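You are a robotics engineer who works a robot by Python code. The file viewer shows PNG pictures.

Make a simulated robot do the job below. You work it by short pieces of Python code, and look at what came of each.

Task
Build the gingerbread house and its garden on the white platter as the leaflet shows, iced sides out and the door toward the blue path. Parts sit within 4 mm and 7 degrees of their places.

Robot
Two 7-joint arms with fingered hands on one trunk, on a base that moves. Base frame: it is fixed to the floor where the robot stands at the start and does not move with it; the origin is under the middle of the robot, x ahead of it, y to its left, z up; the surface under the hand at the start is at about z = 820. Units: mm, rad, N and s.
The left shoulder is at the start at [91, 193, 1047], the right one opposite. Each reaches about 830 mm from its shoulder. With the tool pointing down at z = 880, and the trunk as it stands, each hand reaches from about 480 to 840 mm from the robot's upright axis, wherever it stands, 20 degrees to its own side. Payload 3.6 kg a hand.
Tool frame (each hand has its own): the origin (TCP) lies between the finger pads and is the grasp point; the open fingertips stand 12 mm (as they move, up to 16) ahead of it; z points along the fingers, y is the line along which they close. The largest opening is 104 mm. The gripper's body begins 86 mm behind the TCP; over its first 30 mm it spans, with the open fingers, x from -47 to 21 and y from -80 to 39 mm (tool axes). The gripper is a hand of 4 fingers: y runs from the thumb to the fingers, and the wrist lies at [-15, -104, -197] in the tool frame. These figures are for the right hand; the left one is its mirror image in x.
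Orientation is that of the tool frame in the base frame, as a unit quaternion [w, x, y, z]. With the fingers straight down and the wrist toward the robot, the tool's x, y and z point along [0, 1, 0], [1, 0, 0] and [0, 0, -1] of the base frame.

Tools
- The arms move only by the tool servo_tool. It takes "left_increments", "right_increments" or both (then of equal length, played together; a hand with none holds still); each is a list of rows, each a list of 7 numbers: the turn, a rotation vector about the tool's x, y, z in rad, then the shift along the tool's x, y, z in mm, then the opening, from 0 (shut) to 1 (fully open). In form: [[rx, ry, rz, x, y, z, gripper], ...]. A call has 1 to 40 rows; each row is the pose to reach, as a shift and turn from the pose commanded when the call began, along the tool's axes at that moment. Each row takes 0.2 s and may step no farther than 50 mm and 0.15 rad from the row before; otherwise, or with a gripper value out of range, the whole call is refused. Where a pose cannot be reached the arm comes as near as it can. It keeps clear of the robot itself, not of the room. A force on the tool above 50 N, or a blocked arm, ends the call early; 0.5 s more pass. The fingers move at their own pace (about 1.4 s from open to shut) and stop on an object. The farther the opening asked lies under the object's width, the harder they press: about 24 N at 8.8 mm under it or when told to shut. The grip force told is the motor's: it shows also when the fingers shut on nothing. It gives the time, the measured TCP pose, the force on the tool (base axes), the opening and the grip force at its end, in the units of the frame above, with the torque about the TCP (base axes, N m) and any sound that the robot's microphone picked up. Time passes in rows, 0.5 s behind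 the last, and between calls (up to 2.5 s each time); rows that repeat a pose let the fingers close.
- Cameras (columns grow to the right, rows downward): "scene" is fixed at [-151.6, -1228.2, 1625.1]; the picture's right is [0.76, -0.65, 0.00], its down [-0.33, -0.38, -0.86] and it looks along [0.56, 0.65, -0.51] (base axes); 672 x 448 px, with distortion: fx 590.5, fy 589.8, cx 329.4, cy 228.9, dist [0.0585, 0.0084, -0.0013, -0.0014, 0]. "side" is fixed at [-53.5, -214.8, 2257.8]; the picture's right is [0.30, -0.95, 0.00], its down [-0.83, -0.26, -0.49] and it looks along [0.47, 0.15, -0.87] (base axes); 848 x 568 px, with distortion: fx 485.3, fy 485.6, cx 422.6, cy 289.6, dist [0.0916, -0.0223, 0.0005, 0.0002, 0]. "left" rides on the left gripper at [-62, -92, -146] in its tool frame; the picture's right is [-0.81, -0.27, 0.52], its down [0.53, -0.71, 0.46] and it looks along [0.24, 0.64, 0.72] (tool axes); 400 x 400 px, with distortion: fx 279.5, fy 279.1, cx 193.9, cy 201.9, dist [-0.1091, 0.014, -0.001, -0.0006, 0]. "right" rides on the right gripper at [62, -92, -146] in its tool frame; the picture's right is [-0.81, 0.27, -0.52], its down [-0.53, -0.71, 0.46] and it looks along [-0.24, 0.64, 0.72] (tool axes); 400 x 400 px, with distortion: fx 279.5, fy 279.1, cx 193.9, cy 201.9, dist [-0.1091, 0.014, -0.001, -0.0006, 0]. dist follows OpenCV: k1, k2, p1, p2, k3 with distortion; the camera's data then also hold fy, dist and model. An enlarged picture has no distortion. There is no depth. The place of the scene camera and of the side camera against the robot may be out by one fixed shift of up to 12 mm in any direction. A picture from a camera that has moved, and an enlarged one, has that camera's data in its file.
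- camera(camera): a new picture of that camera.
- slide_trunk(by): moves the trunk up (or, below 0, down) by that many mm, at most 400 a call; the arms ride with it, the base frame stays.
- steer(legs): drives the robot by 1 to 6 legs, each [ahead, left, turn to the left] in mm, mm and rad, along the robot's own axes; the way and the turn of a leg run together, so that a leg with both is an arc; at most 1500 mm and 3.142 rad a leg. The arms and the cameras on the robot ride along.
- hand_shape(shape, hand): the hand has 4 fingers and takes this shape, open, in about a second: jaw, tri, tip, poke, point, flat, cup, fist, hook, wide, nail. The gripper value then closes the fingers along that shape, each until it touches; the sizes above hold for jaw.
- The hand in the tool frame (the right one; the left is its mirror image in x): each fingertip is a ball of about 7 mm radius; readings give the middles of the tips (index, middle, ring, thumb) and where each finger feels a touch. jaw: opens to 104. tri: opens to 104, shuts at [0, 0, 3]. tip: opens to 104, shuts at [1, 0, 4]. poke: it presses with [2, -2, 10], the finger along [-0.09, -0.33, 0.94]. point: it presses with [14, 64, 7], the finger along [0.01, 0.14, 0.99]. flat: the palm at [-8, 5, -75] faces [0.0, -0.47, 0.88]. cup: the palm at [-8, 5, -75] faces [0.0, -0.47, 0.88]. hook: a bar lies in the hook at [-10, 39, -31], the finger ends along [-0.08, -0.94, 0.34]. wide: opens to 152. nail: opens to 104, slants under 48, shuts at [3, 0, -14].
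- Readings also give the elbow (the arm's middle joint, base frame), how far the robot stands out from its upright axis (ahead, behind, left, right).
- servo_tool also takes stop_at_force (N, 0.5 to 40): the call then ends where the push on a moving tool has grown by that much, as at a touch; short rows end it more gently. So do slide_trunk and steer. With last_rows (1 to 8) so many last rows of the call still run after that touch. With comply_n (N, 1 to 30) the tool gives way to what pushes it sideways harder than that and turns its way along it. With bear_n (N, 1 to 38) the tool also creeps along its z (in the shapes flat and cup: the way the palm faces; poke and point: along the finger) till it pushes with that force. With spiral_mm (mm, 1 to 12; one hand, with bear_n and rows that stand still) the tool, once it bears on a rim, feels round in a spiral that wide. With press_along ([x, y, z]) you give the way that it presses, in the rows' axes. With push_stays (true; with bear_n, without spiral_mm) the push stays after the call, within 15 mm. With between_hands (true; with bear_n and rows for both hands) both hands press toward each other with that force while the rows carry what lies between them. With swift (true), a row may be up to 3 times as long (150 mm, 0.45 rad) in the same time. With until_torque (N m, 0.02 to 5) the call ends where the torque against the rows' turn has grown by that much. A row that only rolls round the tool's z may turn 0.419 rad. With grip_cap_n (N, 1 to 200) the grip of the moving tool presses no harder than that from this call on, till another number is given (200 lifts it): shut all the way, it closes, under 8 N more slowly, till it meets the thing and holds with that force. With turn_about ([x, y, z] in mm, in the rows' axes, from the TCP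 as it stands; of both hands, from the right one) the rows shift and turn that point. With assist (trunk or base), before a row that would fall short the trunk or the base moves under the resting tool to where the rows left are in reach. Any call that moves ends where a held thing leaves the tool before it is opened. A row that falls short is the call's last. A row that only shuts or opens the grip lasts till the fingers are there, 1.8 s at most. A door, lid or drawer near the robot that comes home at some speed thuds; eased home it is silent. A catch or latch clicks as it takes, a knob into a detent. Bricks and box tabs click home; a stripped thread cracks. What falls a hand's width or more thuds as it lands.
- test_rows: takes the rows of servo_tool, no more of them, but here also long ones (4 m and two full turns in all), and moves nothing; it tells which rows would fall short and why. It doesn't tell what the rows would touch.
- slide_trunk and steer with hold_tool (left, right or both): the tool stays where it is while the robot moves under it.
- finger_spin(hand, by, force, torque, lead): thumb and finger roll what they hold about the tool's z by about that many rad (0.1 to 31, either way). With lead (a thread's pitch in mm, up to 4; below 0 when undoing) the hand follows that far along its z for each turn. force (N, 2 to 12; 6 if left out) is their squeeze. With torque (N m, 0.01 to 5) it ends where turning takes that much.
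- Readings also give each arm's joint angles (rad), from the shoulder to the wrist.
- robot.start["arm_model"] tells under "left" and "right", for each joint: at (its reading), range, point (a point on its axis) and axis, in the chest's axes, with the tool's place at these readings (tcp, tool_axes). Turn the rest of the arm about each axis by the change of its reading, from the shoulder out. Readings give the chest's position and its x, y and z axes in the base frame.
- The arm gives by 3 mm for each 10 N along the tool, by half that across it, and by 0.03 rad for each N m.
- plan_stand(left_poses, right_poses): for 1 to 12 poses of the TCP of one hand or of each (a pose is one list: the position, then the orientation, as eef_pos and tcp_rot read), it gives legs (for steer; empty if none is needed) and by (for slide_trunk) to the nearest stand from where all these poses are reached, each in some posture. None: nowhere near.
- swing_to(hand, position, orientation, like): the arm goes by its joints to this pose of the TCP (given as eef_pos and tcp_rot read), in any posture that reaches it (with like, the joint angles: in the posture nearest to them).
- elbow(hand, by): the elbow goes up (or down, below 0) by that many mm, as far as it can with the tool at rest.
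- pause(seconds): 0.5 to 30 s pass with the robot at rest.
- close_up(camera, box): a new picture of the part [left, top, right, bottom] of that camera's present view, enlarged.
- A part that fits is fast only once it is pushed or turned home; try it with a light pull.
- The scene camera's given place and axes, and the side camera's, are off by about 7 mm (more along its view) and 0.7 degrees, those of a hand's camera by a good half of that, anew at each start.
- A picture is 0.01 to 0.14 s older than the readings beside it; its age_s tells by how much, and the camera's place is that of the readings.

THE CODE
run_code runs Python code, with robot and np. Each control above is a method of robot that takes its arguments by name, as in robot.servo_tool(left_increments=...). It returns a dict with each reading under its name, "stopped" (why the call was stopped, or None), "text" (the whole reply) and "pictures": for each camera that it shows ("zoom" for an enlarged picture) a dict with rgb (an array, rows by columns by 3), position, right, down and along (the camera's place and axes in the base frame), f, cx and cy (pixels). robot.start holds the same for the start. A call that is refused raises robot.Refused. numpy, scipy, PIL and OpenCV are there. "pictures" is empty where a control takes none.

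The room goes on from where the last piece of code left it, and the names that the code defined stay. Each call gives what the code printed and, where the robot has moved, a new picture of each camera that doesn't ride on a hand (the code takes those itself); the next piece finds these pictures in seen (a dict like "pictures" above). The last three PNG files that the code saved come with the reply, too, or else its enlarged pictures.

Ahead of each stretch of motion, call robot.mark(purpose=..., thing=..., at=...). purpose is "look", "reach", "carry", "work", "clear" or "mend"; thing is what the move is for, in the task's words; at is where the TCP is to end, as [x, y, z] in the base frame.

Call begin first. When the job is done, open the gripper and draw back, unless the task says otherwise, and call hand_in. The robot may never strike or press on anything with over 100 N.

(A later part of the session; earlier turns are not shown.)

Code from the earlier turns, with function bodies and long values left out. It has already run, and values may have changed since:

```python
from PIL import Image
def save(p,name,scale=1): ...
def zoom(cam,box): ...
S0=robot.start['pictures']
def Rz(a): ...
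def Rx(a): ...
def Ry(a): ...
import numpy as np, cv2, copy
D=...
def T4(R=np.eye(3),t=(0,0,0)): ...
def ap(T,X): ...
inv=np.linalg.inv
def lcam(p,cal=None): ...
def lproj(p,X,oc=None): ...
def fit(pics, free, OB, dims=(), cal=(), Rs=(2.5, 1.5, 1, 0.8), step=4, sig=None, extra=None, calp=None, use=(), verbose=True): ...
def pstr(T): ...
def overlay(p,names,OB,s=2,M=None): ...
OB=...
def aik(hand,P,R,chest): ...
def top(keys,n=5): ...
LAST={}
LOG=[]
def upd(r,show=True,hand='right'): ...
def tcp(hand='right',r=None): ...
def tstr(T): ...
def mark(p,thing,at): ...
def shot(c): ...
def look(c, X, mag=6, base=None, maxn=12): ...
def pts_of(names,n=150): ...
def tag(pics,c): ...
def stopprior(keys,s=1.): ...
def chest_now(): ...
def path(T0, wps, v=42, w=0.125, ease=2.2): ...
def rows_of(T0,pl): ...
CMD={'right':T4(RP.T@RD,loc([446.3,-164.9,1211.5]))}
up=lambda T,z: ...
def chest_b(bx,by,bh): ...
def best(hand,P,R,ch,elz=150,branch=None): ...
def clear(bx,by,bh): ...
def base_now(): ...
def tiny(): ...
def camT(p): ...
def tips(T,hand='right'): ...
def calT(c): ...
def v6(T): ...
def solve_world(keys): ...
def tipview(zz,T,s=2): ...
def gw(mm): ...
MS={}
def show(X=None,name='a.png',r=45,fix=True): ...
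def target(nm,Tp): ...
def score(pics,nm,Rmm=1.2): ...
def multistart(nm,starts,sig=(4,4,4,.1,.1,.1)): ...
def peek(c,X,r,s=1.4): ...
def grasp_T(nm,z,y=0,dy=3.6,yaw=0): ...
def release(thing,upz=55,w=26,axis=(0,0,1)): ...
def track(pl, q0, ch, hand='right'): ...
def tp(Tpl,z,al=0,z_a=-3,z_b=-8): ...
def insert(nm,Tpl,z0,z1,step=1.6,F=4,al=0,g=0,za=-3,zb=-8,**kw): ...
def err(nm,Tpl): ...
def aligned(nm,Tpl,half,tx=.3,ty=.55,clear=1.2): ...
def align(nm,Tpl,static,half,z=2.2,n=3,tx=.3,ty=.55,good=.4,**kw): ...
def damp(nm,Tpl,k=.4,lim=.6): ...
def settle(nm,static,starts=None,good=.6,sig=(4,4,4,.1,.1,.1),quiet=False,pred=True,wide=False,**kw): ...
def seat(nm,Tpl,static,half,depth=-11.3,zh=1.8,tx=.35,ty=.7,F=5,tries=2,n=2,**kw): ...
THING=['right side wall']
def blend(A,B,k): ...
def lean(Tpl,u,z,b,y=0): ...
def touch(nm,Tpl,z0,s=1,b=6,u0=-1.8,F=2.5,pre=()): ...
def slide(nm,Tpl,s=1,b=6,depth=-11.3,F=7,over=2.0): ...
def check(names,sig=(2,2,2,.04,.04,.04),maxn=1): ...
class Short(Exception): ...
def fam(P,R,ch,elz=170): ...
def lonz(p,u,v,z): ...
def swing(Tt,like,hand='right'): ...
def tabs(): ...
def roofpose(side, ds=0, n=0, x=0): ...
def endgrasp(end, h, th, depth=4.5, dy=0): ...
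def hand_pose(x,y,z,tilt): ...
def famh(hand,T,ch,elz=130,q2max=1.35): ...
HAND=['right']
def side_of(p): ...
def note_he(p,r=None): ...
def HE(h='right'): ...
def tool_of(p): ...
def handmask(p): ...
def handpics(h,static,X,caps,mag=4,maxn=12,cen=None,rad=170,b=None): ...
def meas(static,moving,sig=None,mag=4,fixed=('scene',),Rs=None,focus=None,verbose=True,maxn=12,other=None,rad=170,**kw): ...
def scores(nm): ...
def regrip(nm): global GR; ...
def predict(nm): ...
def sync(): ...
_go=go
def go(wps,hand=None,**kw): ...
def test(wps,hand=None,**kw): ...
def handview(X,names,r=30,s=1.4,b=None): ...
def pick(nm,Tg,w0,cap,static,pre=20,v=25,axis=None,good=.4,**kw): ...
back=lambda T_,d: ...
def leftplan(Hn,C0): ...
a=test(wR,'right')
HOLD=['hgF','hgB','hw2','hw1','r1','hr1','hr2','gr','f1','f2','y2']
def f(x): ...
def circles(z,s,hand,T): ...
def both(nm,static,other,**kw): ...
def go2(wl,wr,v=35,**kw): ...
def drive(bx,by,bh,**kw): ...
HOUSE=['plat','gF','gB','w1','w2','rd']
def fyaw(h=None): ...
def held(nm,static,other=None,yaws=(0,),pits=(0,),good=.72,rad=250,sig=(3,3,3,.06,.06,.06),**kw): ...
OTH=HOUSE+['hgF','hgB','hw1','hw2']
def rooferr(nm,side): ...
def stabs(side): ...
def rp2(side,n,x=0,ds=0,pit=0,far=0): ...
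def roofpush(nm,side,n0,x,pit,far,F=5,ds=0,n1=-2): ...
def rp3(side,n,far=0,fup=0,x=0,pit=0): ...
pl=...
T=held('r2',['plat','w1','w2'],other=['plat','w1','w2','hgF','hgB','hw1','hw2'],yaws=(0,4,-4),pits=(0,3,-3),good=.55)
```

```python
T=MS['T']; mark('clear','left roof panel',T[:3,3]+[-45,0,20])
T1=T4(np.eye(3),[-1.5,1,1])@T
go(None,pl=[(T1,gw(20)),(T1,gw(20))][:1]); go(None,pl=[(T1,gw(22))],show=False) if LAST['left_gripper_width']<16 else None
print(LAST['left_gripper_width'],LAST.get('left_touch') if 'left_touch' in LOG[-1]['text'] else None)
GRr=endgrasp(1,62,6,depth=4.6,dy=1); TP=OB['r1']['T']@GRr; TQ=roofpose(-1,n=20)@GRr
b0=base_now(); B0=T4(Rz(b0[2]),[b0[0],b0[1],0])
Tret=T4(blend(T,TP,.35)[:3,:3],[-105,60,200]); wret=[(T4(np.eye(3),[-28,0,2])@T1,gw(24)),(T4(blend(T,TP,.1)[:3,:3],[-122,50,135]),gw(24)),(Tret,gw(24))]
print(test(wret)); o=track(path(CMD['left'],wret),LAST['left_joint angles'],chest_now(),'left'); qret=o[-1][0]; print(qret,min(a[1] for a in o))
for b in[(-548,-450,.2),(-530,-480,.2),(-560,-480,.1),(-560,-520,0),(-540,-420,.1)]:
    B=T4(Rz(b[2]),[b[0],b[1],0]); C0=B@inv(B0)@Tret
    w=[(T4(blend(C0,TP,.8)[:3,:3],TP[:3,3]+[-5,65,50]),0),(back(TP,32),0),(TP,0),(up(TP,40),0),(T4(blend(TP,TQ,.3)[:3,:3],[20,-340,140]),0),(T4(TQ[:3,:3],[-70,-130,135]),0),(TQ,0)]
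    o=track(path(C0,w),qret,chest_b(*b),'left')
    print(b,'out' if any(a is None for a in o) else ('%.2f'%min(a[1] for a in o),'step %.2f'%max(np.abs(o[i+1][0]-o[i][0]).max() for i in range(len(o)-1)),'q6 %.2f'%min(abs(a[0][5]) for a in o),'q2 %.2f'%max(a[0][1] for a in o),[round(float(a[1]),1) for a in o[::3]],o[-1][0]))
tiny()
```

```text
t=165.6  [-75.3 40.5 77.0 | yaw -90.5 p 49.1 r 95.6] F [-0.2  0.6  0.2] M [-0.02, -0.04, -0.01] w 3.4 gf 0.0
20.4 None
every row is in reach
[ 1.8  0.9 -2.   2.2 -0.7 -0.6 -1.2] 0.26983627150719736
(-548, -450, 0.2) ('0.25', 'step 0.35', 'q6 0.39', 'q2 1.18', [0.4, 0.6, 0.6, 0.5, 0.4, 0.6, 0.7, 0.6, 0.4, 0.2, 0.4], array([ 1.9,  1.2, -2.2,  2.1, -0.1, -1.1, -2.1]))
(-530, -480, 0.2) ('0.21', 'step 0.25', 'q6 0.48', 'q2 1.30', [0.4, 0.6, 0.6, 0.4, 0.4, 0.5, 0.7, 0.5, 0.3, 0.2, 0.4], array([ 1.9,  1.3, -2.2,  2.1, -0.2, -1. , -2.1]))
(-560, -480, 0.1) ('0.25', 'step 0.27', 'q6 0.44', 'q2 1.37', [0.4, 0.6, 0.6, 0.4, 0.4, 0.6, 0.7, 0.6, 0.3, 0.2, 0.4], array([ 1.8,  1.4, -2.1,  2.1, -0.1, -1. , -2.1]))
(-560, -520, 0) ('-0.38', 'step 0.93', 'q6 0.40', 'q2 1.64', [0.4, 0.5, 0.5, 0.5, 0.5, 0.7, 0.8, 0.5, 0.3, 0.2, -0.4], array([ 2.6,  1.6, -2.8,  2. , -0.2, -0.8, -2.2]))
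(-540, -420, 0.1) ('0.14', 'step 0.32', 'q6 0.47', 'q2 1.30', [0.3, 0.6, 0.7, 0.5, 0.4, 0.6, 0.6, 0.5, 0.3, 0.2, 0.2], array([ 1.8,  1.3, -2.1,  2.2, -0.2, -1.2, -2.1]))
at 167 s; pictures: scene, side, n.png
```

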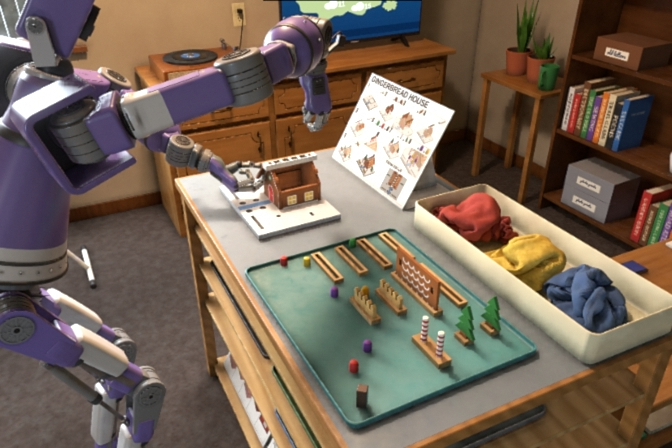

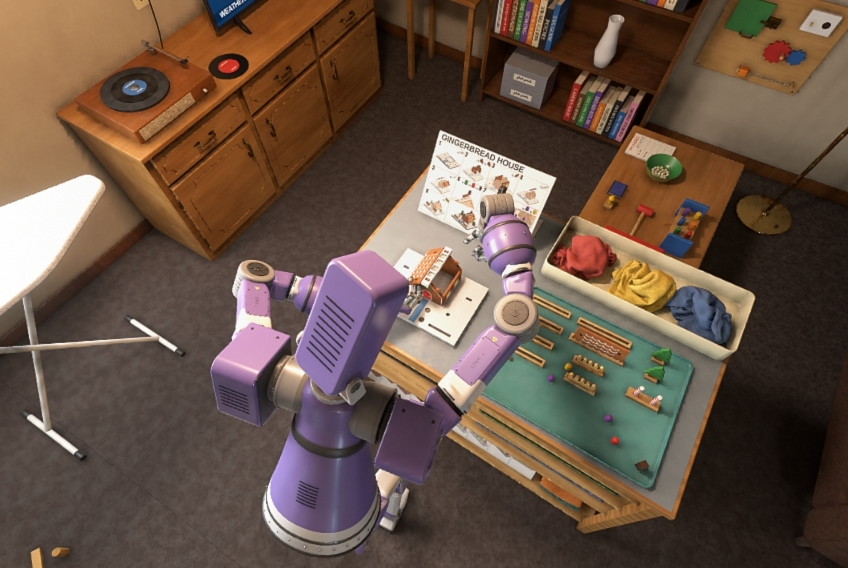

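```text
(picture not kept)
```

```python
go(wret,v=30)
THING[0]='right roof panel'; mark('reach','right roof panel',TP[:3,3]); drive(-555,-455,.18)
C0=CMD['left']; w1_=[(T4(blend(C0,TP,.8)[:3,:3],TP[:3,3]+[-5,65,55]),gw(24)),(back(TP,30),gw(24))]
t=test(w1_+[(TP,0),(up(TP,40),0),(T4(blend(TP,TQ,.3)[:3,:3],[20,-340,140]),0),(T4(TQ[:3,:3],[-70,-130,135]),0),(TQ,0)]); print(t)
F=check(['r2','rd']); rooferr('r2',1)
if t.startswith('every'):
    go(w1_,v=30,w=.11); print(LAST['left_joint angles'])
    RST=['r1','hr1','hr2','hgF','hgB','hw2','f2','hf2','f1','y2','t1','hc']
    T=meas(RST,[],rad=300,focus=TP[:3,3]); print('tips in roof',ap(inv(OB['r1']['T']),tips(T,'left')[[0,1,3]]).round(1).tolist())
show(fix=False)
```

```text
t=168.9  [-105.4 58.5 199.8 | yaw -24.9 p 63.5 r -171.7] F [-0.8 -0.8  0.5] M [0.01, 0.0, -0.01] w 22.8 gf 0.1
t=172.7  [-52.4 -321.4 199.9 | yaw -24.9 p 63.5 r -171.7] F [-0.3 -1.2  0.5] M [0.01, 0.02, -0.04] w 22.8 gf 0.0
base [-556.497, -451.887, 0.177]
every row is in reach
r2 [-0.7 75.2 43.9 | yaw -89.6 p 45.1 r -0.1] sd [0.84, 0.51, 1.55, 0.15, 0.19, 0.13] {'side': '201/211 0.05'}
rd [0.0 0.3 102.3 | yaw 90.6 p -0.0 r 0.0] sd [0.4, 0.24, 0.69, 0.78, 0.14, 0.09] {'scene': '5/506 0.13', 'side': '377/415 0.07'}
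  holes (n, x, up-slope): front [0.3, -0.4, 0.2] back [0.9, -0.4, -0.6] ypr 0.3 0.1 -0.4
t=176.6  [59.1 -433.2 50.6 | yaw -0.2 p 0.2 r -84.1] F [ 0.2 -0.9  0.4] M [-0.01, 0.01, 0.0] w 22.8 gf 0.0
[1.602, 0.161, -2.173, 0.716, -2.098, -0.787, -1.072]
tool [58.2 -432.5 50.9 | yaw -0.0 p 0.4 r -84.1] camoff [-0.9 -2.6 -2.6] [0.04, -0.14, -0.36]
tips in roof [[19.0, 105.1, 73.4], [18.7, 106.2, 56.6], [-20.4, 106.5, 65.4]]
at 177 s; pictures: scene, side, a.png
```

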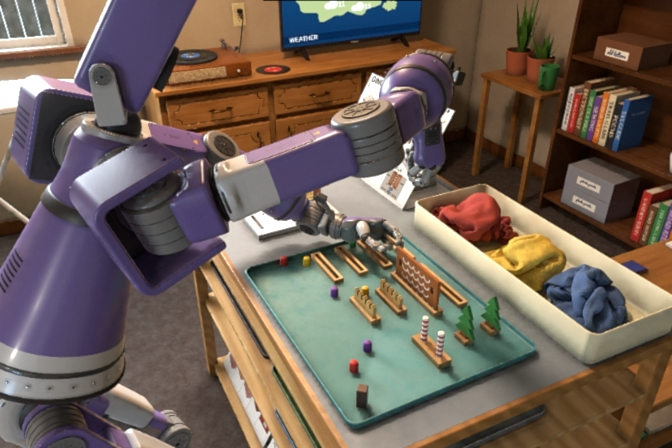

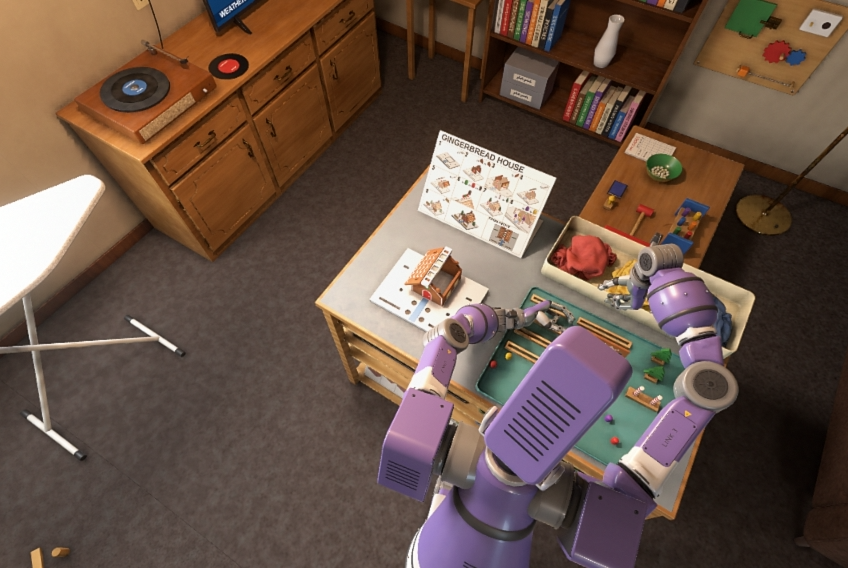

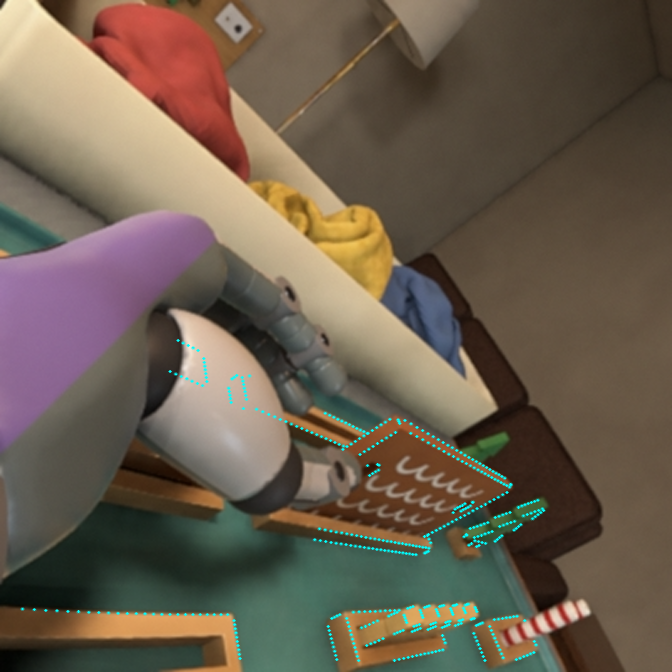

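```python
CMD['left']=blend(back(TP,30),T,.7)
go([(back(TP,14),gw(23)),(TP,gw(22))],v=9,stop_at_force=5)
T=meas(RST,[],rad=300,focus=TP[:3,3]); print('tips in roof',ap(inv(OB['r1']['T']),tips(T,'left')[[0,1,3]]).round(1).tolist(),'by reading',ap(inv(OB['r1']['T']),tips(tcp('left'),'left')[[0,1,3]]).round(1).tolist())
def circles(z,s,hand,T,names):
    im=overlay(z,names,OB,s)
    for X in tips(T,hand)[[0,1,3]]:
        u=(lproj(z,X)[0]+.5)*s-.5; cv2.circle(im,(int(round(u[0])),int(round(u[1]))),int(7*s*z['f']/((X-lcam(z)[0])@lcam(z)[1][:,2])),(0,255,0),1,cv2.LINE_AA)
    return im
XT=tips(T,'left')[[0,1,3]]; zs_=look('scene',XT,base=S0['scene'])[0]; zi_=look('side',XT,base=S0['side'])[0]
save(np.hstack([circles(zs_,2,'left',T,['r1'])[250:650,420:920],circles(zi_,2,'left',T,['r1'])[370:770,600:1100]]),'a.png')
```

```text
t=178.4  [61.0 -465.5 47.1 | yaw -0.2 p -0.2 r -84.1] F [-0.4  0.7  0.6] M [0.0, -0.01, -0.02] w 21.9 gf 0.0
tool [60.4 -465.3 47.7 | yaw -0.1 p -0.1 r -84.2] camoff [-0.9 -2.   0.6] [-0.1, -0.09, -0.02]
tips in roof [[19.9, 71.8, 70.6], [19.9, 73.3, 53.1], [-16.5, 74.4, 61.1]] by reading [[20.4, 71.6, 70.1], [20.5, 73.1, 52.5], [-16.0, 74.3, 60.5]]
at 178 s; pictures: scene, side, a.png
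```

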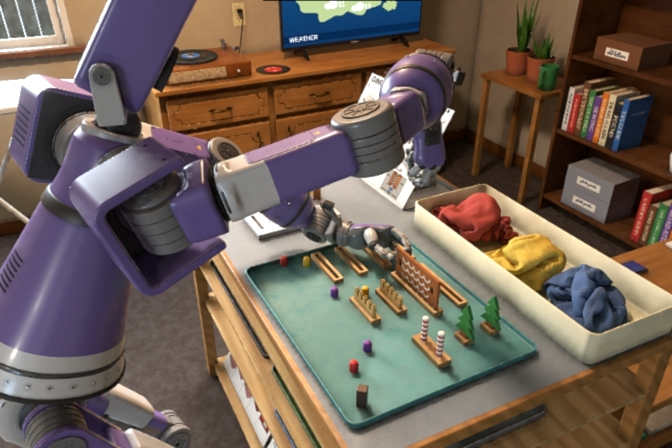

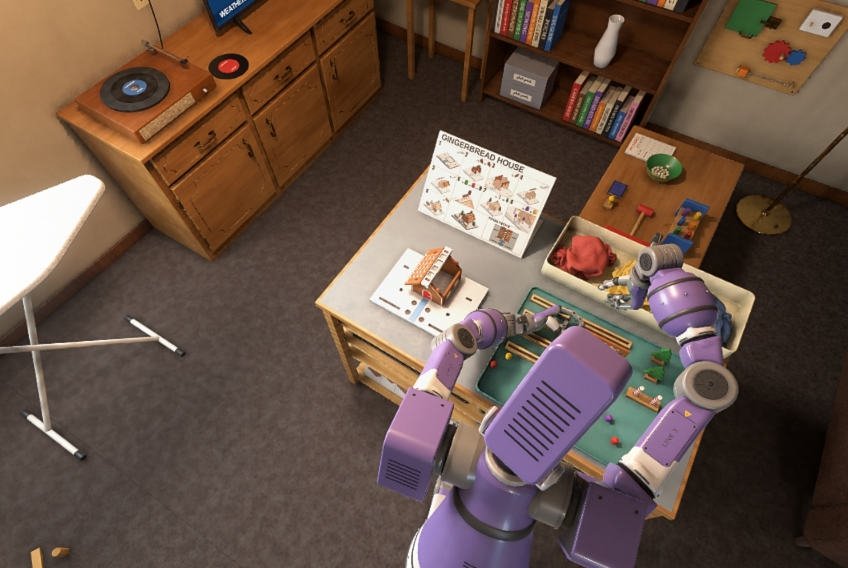

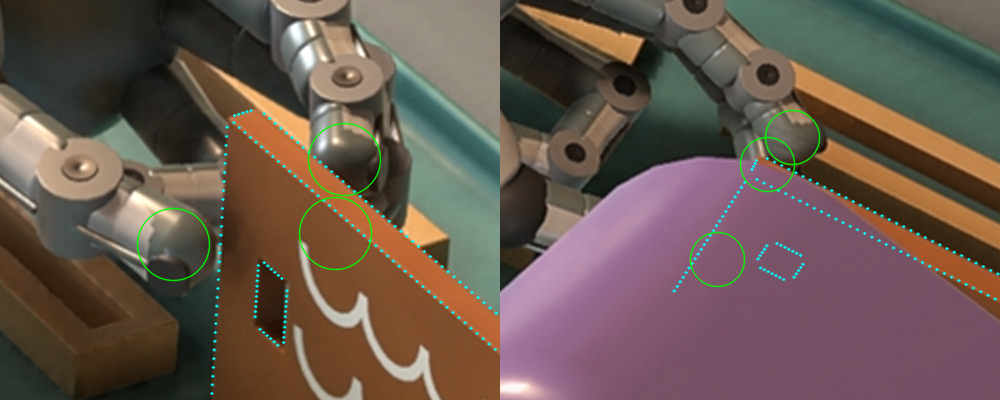

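```python
go([(T,0)],grip_cap_n=20); print(LAST['left_fingertips'])
GR=inv(T)@OB['r1']['T']
def contacts(nm): 
    h=HAND[0]; print('  touch in part',[ap(inv(OB[nm]['T'])@MS['T'],t).round(1).tolist() for t in LAST[h+'_touch'] if t])
RST2=[n for n in RST if n!='r1']
T=held('r1',RST2,other=RST2+['t2','ht1','ht2','gr'],pits=(0,1.5,-1.5),yaws=(0,2,-2),good=.6,rad=300); contacts('r1'); tiny()
```

```text
t=179.9  [61.1 -465.1 46.8 | yaw -0.0 p -0.1 r -84.2] F [-0.1 -0.3 -0.7] M [-0.01, -0.01, 0.01] w 1.1 gf 19.8
[[-9.8, 7.1, 3.9], [6.9, 6.5, 4.1], [25.6, -6.7, -59.6], [-1.2, -8.9, 2.7]]
r1 [58.3 -541.5 -14.7 | yaw -1.0 p -0.1 r 0.1] {'h': 0.81, 'sc': 0.84, 'si': 0.66, 'o': 0.95} tries 1 slip(tool) [-1.1 0.7 -0.7 | yaw 0.3 p 0.2 r 0.9] fy -2
  touch in part [[4.5, 71.3, 70.5], [5.1, 72.5, 53.5], [-3.2, 72.5, 61.5]]
at 180 s; pictures: scene, side, n.png
```

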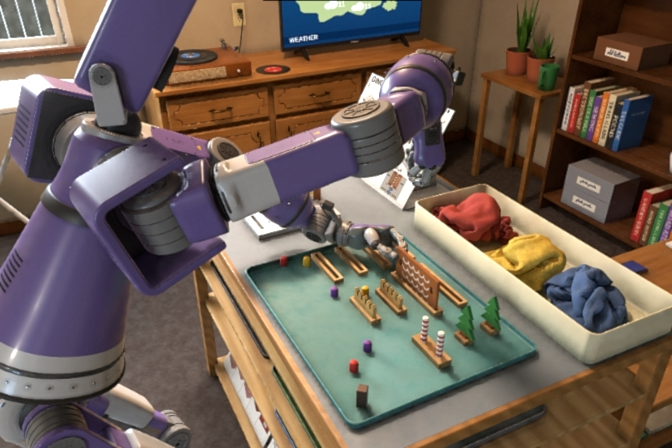

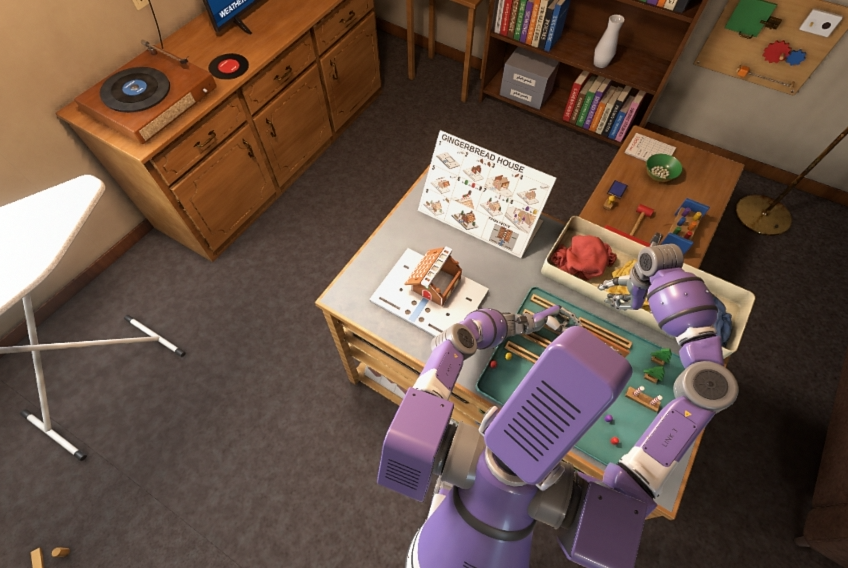

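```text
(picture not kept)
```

```python
import inspect
print(HAND, tstr(CMD['left']), tstr(tcp('left')), tstr(GR))
print(D.keys())
```

```text
['left'] [60.7 -465.4 46.3 | yaw -0.1 p -0.0 r -84.3] [61.1 -465.1 46.8 | yaw -0.0 p -0.1 r -84.2] [53.2 -2.3 81.8 | yaw 8.6 p 84.3 r 8.5]
dict_keys(['t', 'ch', 'p_f', 'p_b', 'p_w', 'p_gx', 'p_gy', 'p_g', 'p_cx', 'p_cy', 'p_cr', 'p_d1', 'p_d2', 'p_dy', 'p_dr', 'p_tx', 'p_ty', 'p_tl', 'p_fx', 'p_fy', 'p_fl', 'g_w', 'g_he', 'g_ht', 'g_hf', 'g_b', 'g_tw', 'g_tk', 'g_tc', 'g_th', 'g_ts', 'g_sh', 'w_w', 'w_b', 'w_h', 'r_t', 'r_w', 'r_b', 'r_h', 'r_hy', 'r_hw', 'r_hz', 'r_hh', 'd_h', 'd_w', 'd_l', 'd_hw', 'd_hy', 'd_hl', 'd_p', 'd_s', 'u_r', 'u_c', 'u_s', 'u_t', 'u_h', 'c_r', 'c_b', 'c_h', 'k_w', 'k_h', 'e_w', 'e_b', 'e_z1', 'e_w1', 'e_v1', 'e_z2', 'e_w2', 'e_v2', 'e_z3', 'e_w3', 'e_h', 'f_w', 'f_p', 'f_b', 'f_z1', 'f_z2', 'f_h', 'h_w', 'h_h', 'hl_g', 'hl_w', 'hl_r', 'hl_f', 'hl_t', 'hl_c', 'hc_w', 'hc_h'])
at 180 s; pictures: none, as the robot has not moved
```

```python
print({k:round(float(v),2) for k,v in D.items()})
print(tstr(roofpose(-1)),pstr(OB['r1']['T']),pstr(OB['r2']['T']))
```

```text
{'t': 7.88, 'ch': 0.0, 'p_f': -165.04, 'p_b': 75.07, 'p_w': 160.1, 'p_gx': 60.01, 'p_gy': 56.02, 'p_g': 8.84, 'p_cx': -80.01, 'p_cy': 90.05, 'p_cr': 6.42, 'p_d1': -100.01, 'p_d2': -140.03, 'p_dy': 26.01, 'p_dr': 9.55, 'p_tx': 5.0, 'p_ty': 122.07, 'p_tl': 10.41, 'p_fx': -143.01, 'p_fy': 95.04, 'p_fl': 40.48, 'g_w': 59.29, 'g_he': 65.3, 'g_ht': 114.22, 'g_hf': 10.31, 'g_b': 0.32, 'g_tw': 6.75, 'g_tk': 3.9, 'g_tc': 2.77, 'g_th': 10.3, 'g_ts': 35.53, 'g_sh': 11.54, 'w_w': 54.9, 'w_b': 0.0, 'w_h': 63.7, 'r_t': 6.8, 'r_w': 77.87, 'r_b': 0.0, 'r_h': 83.68, 'r_hy': 59.94, 'r_hw': 4.93, 'r_hz': 51.88, 'r_hh': 7.57, 'd_h': 13.57, 'd_w': 12.2, 'd_l':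 78.01, 'd_hw': 7.63, 'd_hy': 60.02, 'd_hl': 4.68, 'd_p': 9.67, 'd_s': 25.99, 'u_r': 8.84, 'u_c': 0.44, 'u_s': 15.11, 'u_t': 6.92, 'u_h': 20.62, 'c_r': 5.99, 'c_b': 0.0, 'c_h': 69.55, 'k_w': 8.85, 'k_h': 39.01, 'e_w': 9.11, 'e_b': 0.0, 'e_z1': 19.98, 'e_w1': 27.24, 'e_v1': 11.37, 'e_z2': 41.45, 'e_w2': 21.38, 'e_v2': 7.43, 'e_z3': 61.35, 'e_w3': 15.4, 'e_h': 85.11, 'f_w': 39.43, 'f_p': 5.45, 'f_b': 0.0, 'f_z1': 25.49, 'f_z2': 36.03, 'f_h': 41.74, 'h_w': 11.88, 'h_h': 11.24, 'hl_g': 66.98, 'hl_w': 62.94, 'hl_r': 84.95, 'hl_f': 46.88, 'hl_t': 16.88, 'hl_c': 44.83, 'hc_w': 14.92, 'hc_h': 13.34}
[0.0 -74.6 43.6 | yaw -180.0 p 0.0 r -135.0] [58.3 -541.5 -14.7 | yaw -1.0 p -0.1 r 0.1] [-0.7 75.2 43.9 | yaw -89.6 p 45.1 r -0.1]
at 180 s; pictures: none, as the robot has not moved
```

```python
print(tstr(TP),tstr(TQ))
T0=CMD['left'].copy(); TQ=target('r1',roofpose(-1,n=45)); print(tstr(TQ))
mark('carry','right roof panel',target('r1',roofpose(-1))[:3,3])
wl=[(up(T0,14),0),(up(T0,60),0)]
print(test(wl))
go(wl,v=12)
held('r1',HOLD+['f1','f2','t1','t2'],yaws=(0,5,-5,10,-10),pits=(0,3,-3))
contacts('r1')
```

```text
[59.4 -465.4 47.9 | yaw -0.1 p 0.0 r -84.0] [-76.8 -43.9 101.1 | yaw 90.0 p 45.0 r -84.0]
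[-76.3 -62.4 117.6 | yaw 91.2 p 45.1 r -83.5]
every row is in reach
t=181.6  [60.0 -468.7 110.2 | yaw -0.0 p -0.2 r -84.1] F [0.2 0.4 0. ] M [0.02, -0.01, 0.05] w 1.1 gf 20.1
r1 [54.6 -540.5 44.3 | yaw -0.8 p 3.4 r 2.7] {'h': 0.74, 'sc': 0.9, 'si': 0.51} tries 8 slip(tool) [0.5 -0.0 1.0 | yaw -3.3 p 2.7 r 0.1] fy -6
  touch in part [[4.3, 72.9, 70.8], [4.1, 73.3, 52.2], [-2.4, 73.8, 60.9]]
at 182 s; pictures: scene, side, 1183_zoom.png, 1184_zoom.png, 1185_zoom.png
```

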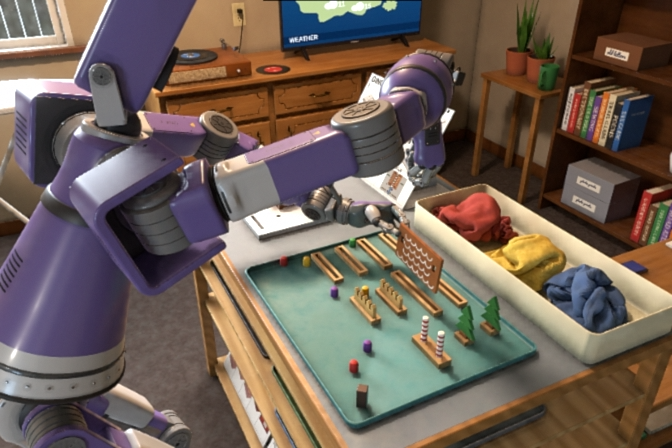

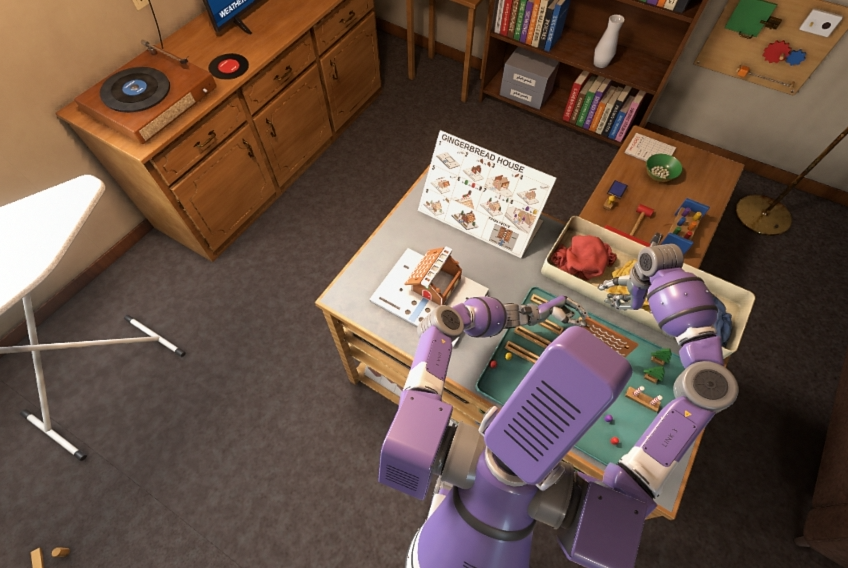

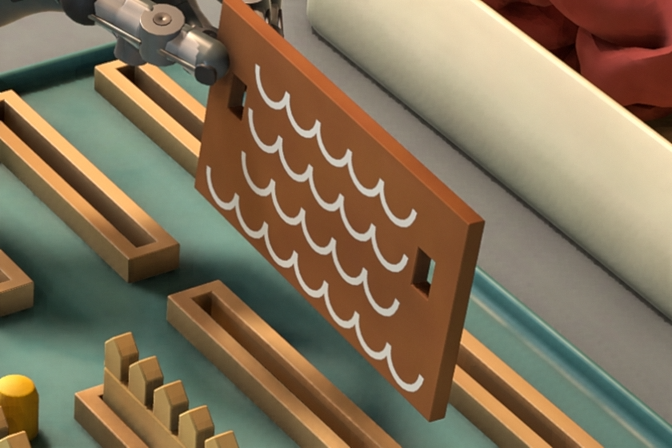

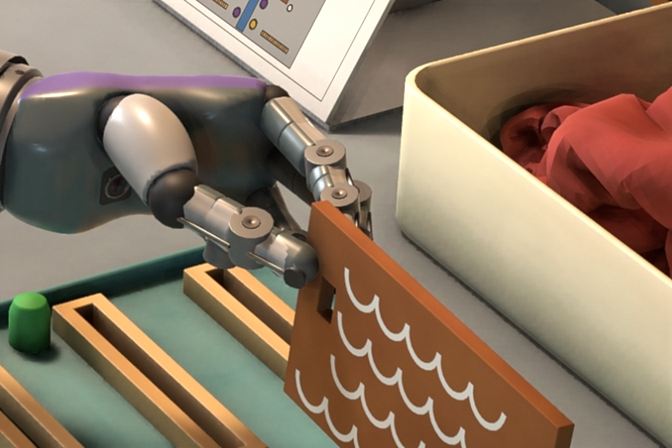

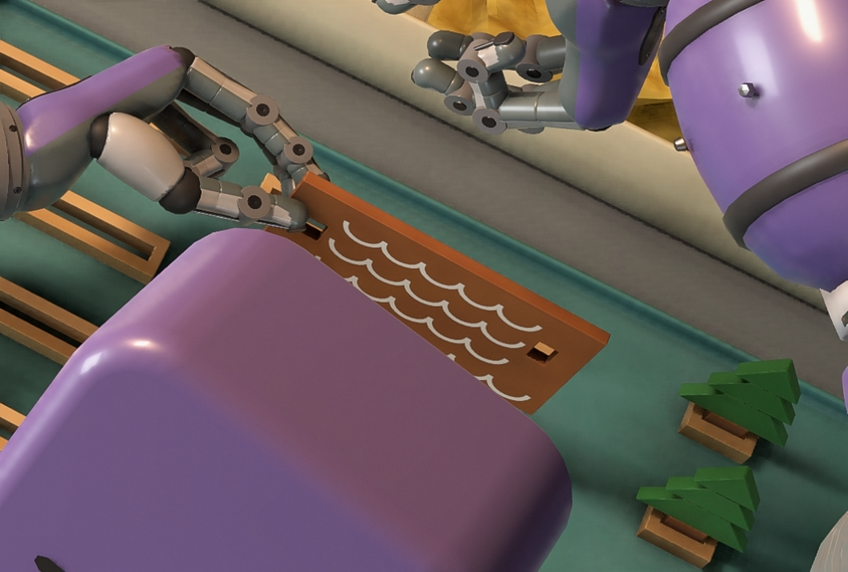

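```python
T0=CMD['left'].copy(); TQ=target('r1',roofpose(-1,n=48)); TQ2=target('r1',roofpose(-1,n=27))
wl=[(T4(blend(T0,TQ,.3)[:3,:3],[20,-340,140]),0),(T4(TQ[:3,:3],[-70,-130,135]),0),(TQ,0),(TQ2,0)]
s=test(wl); print(s)
pl=path(T0,wl,v=30,w=.1)
for T,g in pl[::2]:
    P=T@GR; X=np.array([ap(P,[x,y,z]) for x in(-3.5,3.5) for y in(-78,78) for z in(0,84)]); print(tstr(T),X.min(0).round(),X.max(0).round())
```

```text
every row is in reach
[58.2 -457.7 111.8 | yaw 1.5 p 0.7 r -84.9] [  49. -614.   45.] [  64. -455.  135.]
[44.0 -411.5 126.2 | yaw 10.4 p 4.3 r -88.2] [  31. -568.   65.] [  75. -409.  152.]
[28.2 -363.2 138.0 | yaw 20.2 p 8.8 r -91.1] [  13. -519.   77.] [  87. -359.  172.]
[12.6 -321.4 140.0 | yaw 30.0 p 13.7 r -93.2] [  -4. -471.   81.] [  98. -314.  180.]
[-4.1 -286.4 139.8 | yaw 39.8 p 18.9 r -94.5] [ -21. -425.   82.] [ 104. -277.  182.]
[-21.2 -255.2 139.3 | yaw 49.8 p 24.3 r -94.8] [ -37. -379.   84.] [ 106. -243.  181.]
[-37.7 -224.8 138.6 | yaw 60.3 p 29.6 r -94.1] [ -50. -331.   86.] [ 104. -211.  178.]
[-52.5 -192.4 137.5 | yaw 71.5 p 34.7 r -92.2] [ -61. -277.   88.] [  99. -177.  171.]
[-64.7 -154.8 136.0 | yaw 83.6 p 39.4 r -88.9] [ -69. -216.   89.] [  91. -138.  161.]
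[-73.9 -104.4 131.8 | yaw 91.1 p 41.7 r -86.3] [ -75. -151.   87.] [ 81. -87. 151.]
[-77.2 -55.5 112.9 | yaw 91.1 p 41.7 r -86.3] [ -78. -102.   68.] [ 78. -38. 132.]
at 182 s; pictures: scene, side
```

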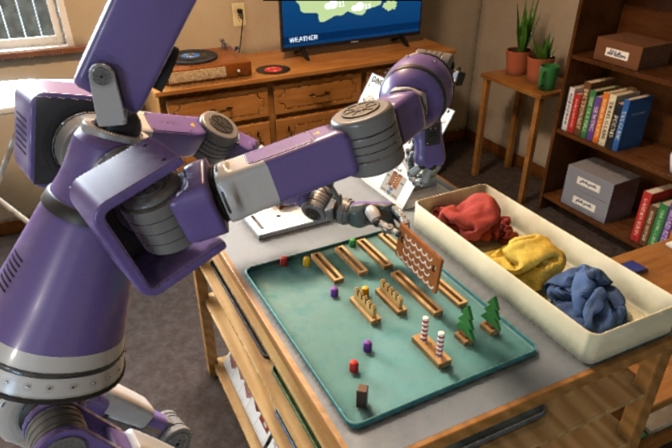

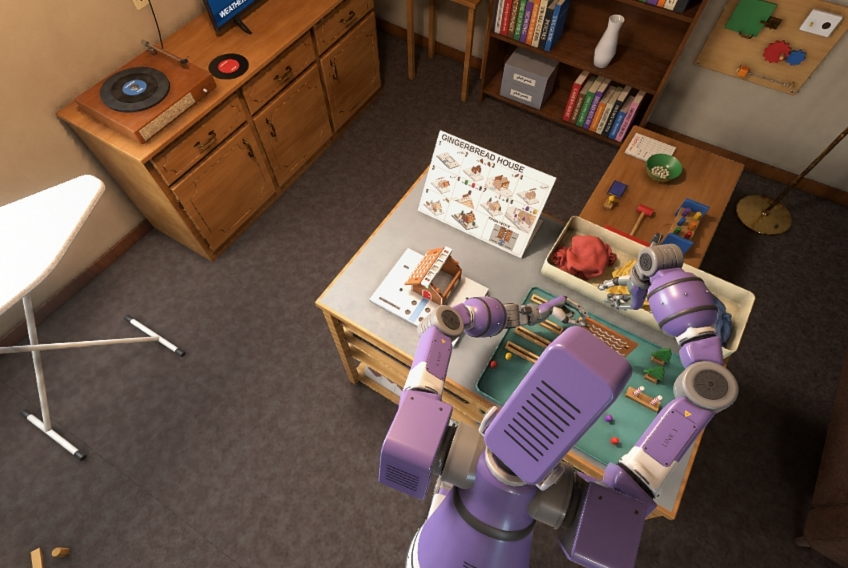

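```python
go(None,pl=pl)
held('r1',HOUSE+['r2'],yaws=(0,5,-5,10,-10),pits=(0,3,-3)); rooferr('r1',-1); contacts('r1')
```

```text
t=186.5  [-77.0 -50.1 104.9 | yaw 90.4 p 41.4 r -86.7] F [-0.3  0.9 -0.9] M [0.02, 0.07, 0.03] w 2.1 gf 20.0
r1 [-2.5 -93.4 61.1 | yaw 90.9 p 44.6 r 2.7] {'h': 0.6, 'sc': 0.02, 'si': 0.54} tries 15 slip(tool) [-2.2 0.3 -0.2 | yaw -0.0 p 2.2 r -1.0] fy -2
  holes (n, x, up-slope): front [26.6, -0.6, 1.3] back [25.3, -0.7, -3.2] ypr 0.6 -0.4 2.1
  touch in part [[3.9, 72.2, 66.2], [4.0, 73.2, 49.2], [-2.9, 74.0, 57.3]]
at 186 s; pictures: scene, side, 1203_zoom.png, 1204_zoom.png, 1205_zoom.png
```

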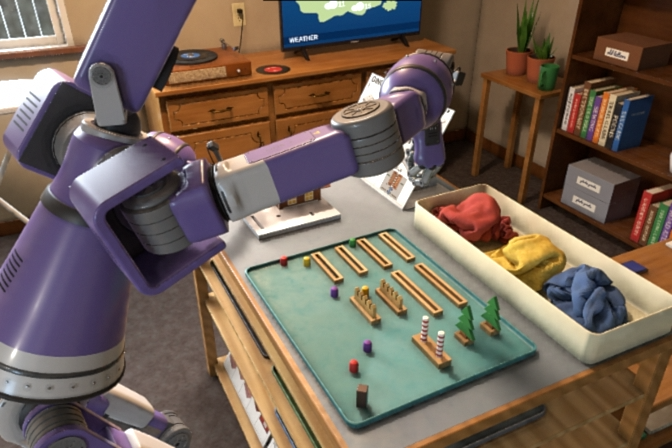

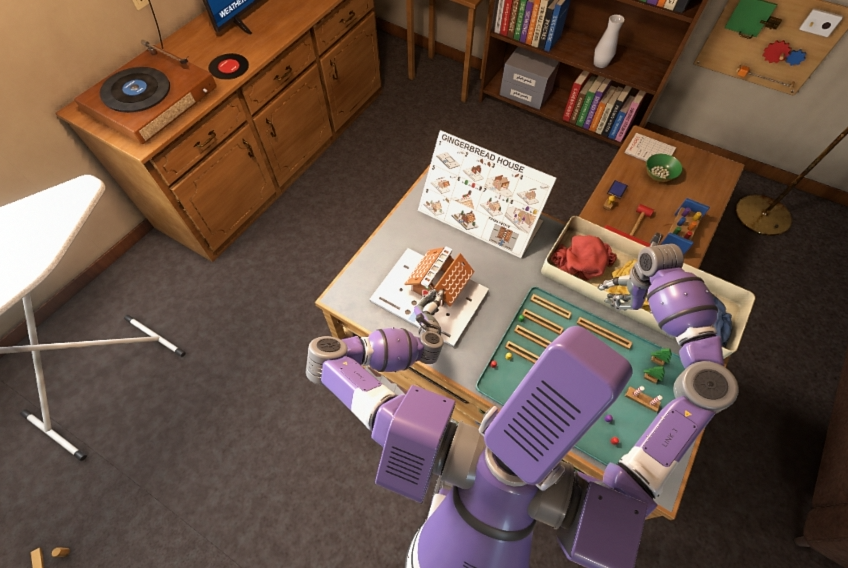

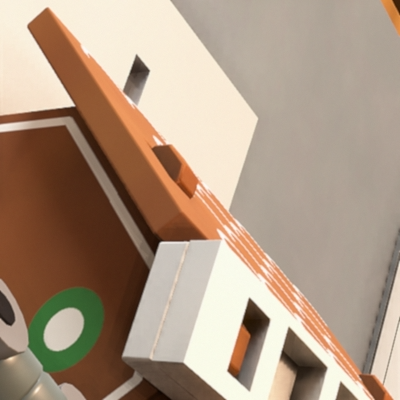

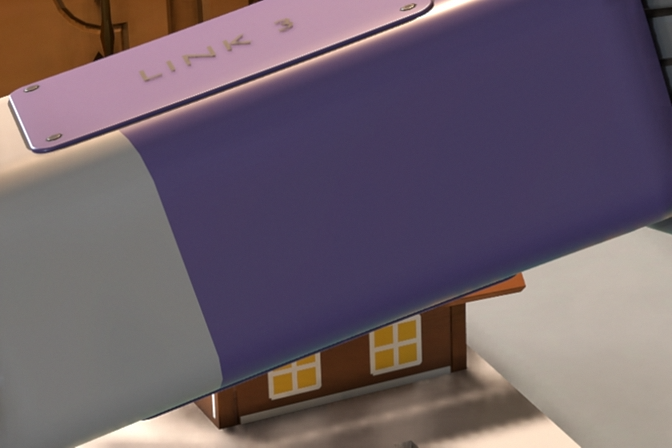

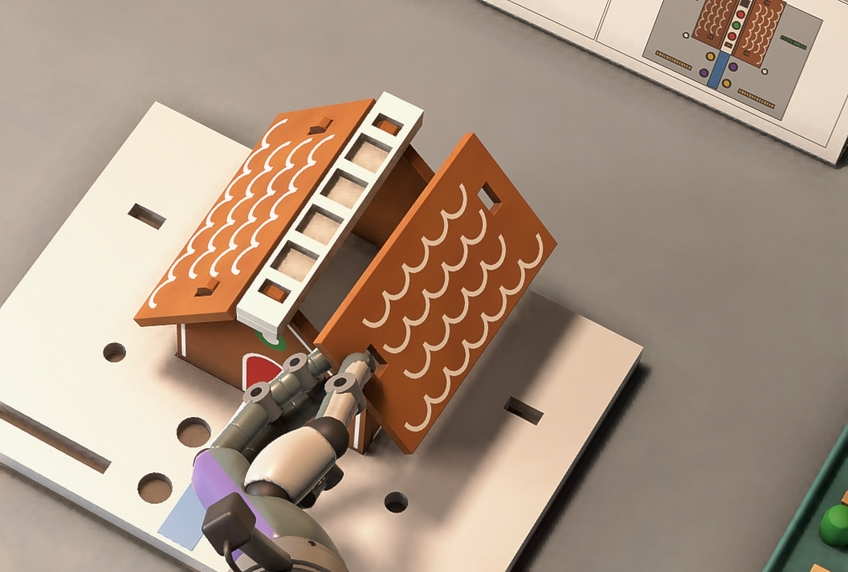

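```python
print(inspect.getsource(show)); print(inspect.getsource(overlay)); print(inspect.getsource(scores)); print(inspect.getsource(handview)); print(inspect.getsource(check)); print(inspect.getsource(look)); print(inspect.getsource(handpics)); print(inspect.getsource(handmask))
from PIL import Image
a=shot('left')['rgb']; b=shot('right')['rgb']; Image.fromarray(np.hstack([a,b])).resize((1400,700),Image.LANCZOS).save('hh.png')
```

```text
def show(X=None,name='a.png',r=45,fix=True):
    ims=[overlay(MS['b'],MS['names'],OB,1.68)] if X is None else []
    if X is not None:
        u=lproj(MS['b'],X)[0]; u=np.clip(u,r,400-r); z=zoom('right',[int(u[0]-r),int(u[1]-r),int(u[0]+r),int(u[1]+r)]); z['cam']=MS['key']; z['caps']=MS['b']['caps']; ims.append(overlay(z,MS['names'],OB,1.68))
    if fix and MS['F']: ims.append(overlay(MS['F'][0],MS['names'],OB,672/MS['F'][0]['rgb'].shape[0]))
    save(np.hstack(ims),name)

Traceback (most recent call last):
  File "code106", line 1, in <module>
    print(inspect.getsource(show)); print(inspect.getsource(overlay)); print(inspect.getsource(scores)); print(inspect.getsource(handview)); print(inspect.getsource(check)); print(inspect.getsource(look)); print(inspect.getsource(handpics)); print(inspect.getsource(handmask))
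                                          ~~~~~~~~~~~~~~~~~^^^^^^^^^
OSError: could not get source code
at 186 s; pictures: none, as the robot has not moved
```

```python
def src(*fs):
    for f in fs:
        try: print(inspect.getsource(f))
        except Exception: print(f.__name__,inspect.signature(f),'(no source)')
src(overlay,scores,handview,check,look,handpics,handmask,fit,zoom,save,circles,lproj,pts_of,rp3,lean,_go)
from PIL import Image
a=shot('left')['rgb']; b=shot('right')['rgb']; Image.fromarray(np.hstack([a,b])).resize((1400,700),Image.LANCZOS).save('hh.png')
```

```text
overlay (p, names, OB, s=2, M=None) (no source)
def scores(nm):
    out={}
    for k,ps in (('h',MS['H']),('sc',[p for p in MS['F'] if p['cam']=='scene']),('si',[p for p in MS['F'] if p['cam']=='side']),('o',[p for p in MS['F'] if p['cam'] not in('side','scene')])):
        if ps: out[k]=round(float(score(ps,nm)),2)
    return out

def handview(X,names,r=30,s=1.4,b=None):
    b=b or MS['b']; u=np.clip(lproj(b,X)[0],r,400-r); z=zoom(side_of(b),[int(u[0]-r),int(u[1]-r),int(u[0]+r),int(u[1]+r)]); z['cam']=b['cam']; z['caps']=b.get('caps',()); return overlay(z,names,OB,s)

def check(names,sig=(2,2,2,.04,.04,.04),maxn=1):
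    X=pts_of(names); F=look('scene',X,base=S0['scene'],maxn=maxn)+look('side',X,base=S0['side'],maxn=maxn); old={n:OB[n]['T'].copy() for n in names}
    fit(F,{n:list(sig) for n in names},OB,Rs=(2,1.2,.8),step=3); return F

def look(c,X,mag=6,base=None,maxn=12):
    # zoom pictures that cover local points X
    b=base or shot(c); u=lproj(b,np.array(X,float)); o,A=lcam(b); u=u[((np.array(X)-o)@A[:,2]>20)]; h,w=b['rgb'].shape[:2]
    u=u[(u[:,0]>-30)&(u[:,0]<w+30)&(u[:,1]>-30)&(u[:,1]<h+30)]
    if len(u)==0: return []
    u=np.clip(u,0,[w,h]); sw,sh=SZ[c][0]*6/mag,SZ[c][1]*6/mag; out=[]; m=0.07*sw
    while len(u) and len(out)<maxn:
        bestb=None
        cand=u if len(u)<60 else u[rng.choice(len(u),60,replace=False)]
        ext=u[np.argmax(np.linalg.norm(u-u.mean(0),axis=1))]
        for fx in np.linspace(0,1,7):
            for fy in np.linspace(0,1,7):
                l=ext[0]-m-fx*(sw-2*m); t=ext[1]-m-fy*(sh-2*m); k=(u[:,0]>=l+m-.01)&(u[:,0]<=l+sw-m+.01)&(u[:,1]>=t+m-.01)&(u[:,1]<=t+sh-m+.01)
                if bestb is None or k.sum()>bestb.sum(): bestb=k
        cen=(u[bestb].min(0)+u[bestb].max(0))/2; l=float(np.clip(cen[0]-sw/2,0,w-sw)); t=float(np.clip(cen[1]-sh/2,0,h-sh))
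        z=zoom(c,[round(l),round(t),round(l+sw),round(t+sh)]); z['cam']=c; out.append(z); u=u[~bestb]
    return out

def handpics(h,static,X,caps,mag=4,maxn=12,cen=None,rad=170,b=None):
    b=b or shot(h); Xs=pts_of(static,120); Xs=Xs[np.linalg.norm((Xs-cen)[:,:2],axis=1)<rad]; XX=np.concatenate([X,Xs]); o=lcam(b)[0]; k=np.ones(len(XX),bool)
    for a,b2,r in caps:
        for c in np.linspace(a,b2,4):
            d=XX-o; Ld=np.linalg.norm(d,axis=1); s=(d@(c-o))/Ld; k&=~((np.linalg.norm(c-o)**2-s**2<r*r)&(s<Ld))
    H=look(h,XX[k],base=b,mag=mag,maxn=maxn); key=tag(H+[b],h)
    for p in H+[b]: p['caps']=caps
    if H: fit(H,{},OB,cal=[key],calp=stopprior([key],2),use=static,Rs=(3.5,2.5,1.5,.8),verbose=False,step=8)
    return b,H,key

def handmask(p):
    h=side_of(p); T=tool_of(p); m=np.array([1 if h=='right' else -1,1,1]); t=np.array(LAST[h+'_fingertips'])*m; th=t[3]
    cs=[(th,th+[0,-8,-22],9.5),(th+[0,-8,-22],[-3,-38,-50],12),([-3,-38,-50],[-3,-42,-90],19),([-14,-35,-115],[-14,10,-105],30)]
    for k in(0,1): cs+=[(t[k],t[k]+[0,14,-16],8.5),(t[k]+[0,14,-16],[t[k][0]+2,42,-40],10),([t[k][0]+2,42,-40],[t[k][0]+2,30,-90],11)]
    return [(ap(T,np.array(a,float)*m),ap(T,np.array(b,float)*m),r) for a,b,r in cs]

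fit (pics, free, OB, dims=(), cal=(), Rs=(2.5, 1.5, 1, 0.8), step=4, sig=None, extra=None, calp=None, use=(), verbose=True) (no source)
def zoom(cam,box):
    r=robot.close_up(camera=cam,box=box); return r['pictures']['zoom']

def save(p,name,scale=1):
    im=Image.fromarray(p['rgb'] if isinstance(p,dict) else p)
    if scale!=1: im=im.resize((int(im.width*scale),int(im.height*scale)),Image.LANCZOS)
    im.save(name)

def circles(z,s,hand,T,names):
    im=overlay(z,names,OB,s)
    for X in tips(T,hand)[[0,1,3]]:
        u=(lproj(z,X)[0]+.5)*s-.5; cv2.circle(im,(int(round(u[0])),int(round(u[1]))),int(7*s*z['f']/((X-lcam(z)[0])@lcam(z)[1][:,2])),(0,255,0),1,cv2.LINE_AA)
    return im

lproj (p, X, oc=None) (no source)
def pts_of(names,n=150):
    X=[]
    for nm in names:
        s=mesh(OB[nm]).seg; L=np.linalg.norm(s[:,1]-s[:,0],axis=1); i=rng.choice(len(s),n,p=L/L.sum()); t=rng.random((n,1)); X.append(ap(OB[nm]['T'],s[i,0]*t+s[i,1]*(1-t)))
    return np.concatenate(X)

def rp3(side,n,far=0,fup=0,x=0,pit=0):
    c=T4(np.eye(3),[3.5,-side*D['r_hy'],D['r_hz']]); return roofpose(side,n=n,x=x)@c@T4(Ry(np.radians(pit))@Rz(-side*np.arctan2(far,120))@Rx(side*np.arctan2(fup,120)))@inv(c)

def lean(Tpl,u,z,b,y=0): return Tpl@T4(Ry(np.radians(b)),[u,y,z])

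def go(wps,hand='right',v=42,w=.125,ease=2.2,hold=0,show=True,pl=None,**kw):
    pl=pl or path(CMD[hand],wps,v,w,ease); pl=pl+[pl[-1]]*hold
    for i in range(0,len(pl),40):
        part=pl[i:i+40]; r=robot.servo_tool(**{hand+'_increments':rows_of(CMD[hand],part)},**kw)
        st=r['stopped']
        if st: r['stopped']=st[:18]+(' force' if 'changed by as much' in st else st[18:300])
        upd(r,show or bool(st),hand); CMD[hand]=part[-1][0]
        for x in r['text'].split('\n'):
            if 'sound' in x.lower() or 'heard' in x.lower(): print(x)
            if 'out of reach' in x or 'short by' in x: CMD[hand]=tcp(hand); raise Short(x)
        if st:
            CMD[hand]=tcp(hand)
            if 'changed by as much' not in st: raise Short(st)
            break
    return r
at 186 s; pictures: hh.png
```

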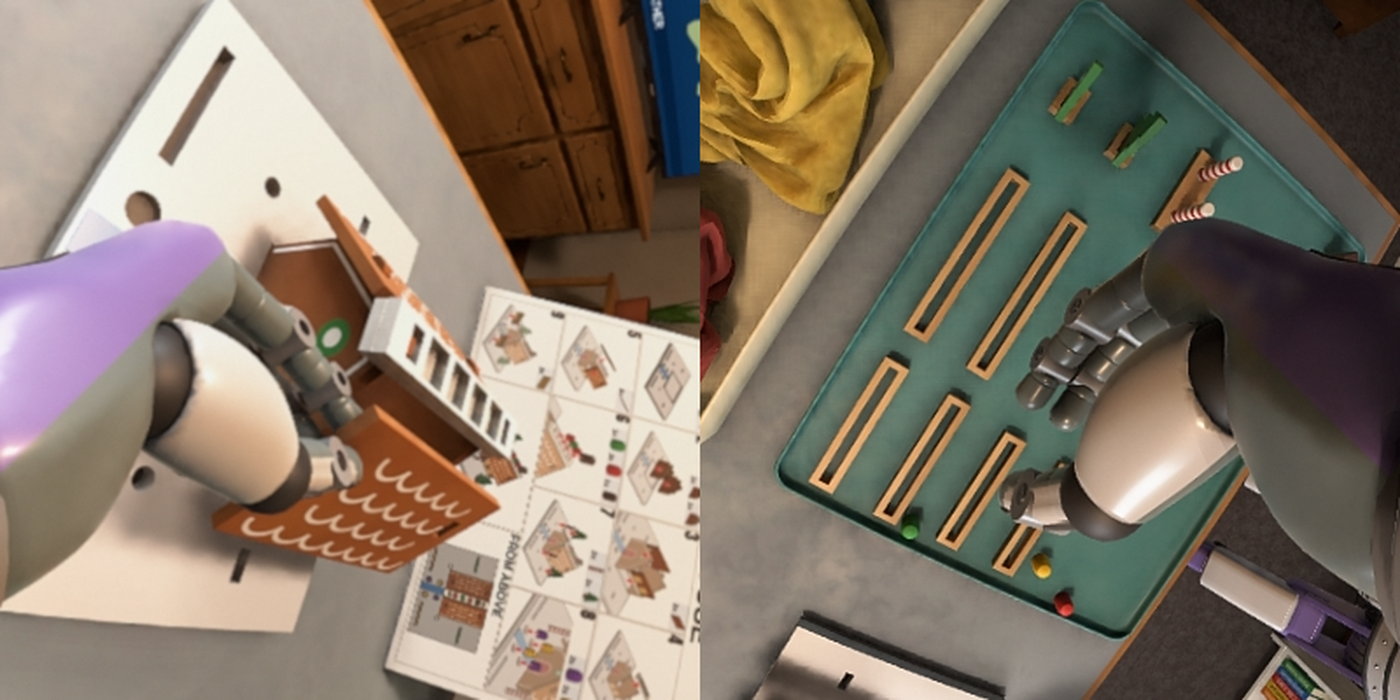

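```python
def views(nm,names,X=None,r=60,rs=40):
    X=ap(OB[nm]['T'],[0,0,42]) if X is None else X
    a=handview(X,names,r=r,s=1.6)
    u=lproj(S0['side'],X)[0]; z=zoom('side',[int(u[0]-rs*1.5),int(u[1]-rs),int(u[0]+rs*1.5),int(u[1]+rs)]); z['cam']='side'
    b=overlay(z,names,OB,640/z['rgb'].shape[0]); save(np.hstack([a,b]),'a.png')
views('r1',HOUSE+['r2','r1'],r=85)
```

```text
at 186 s; pictures: a.png
```

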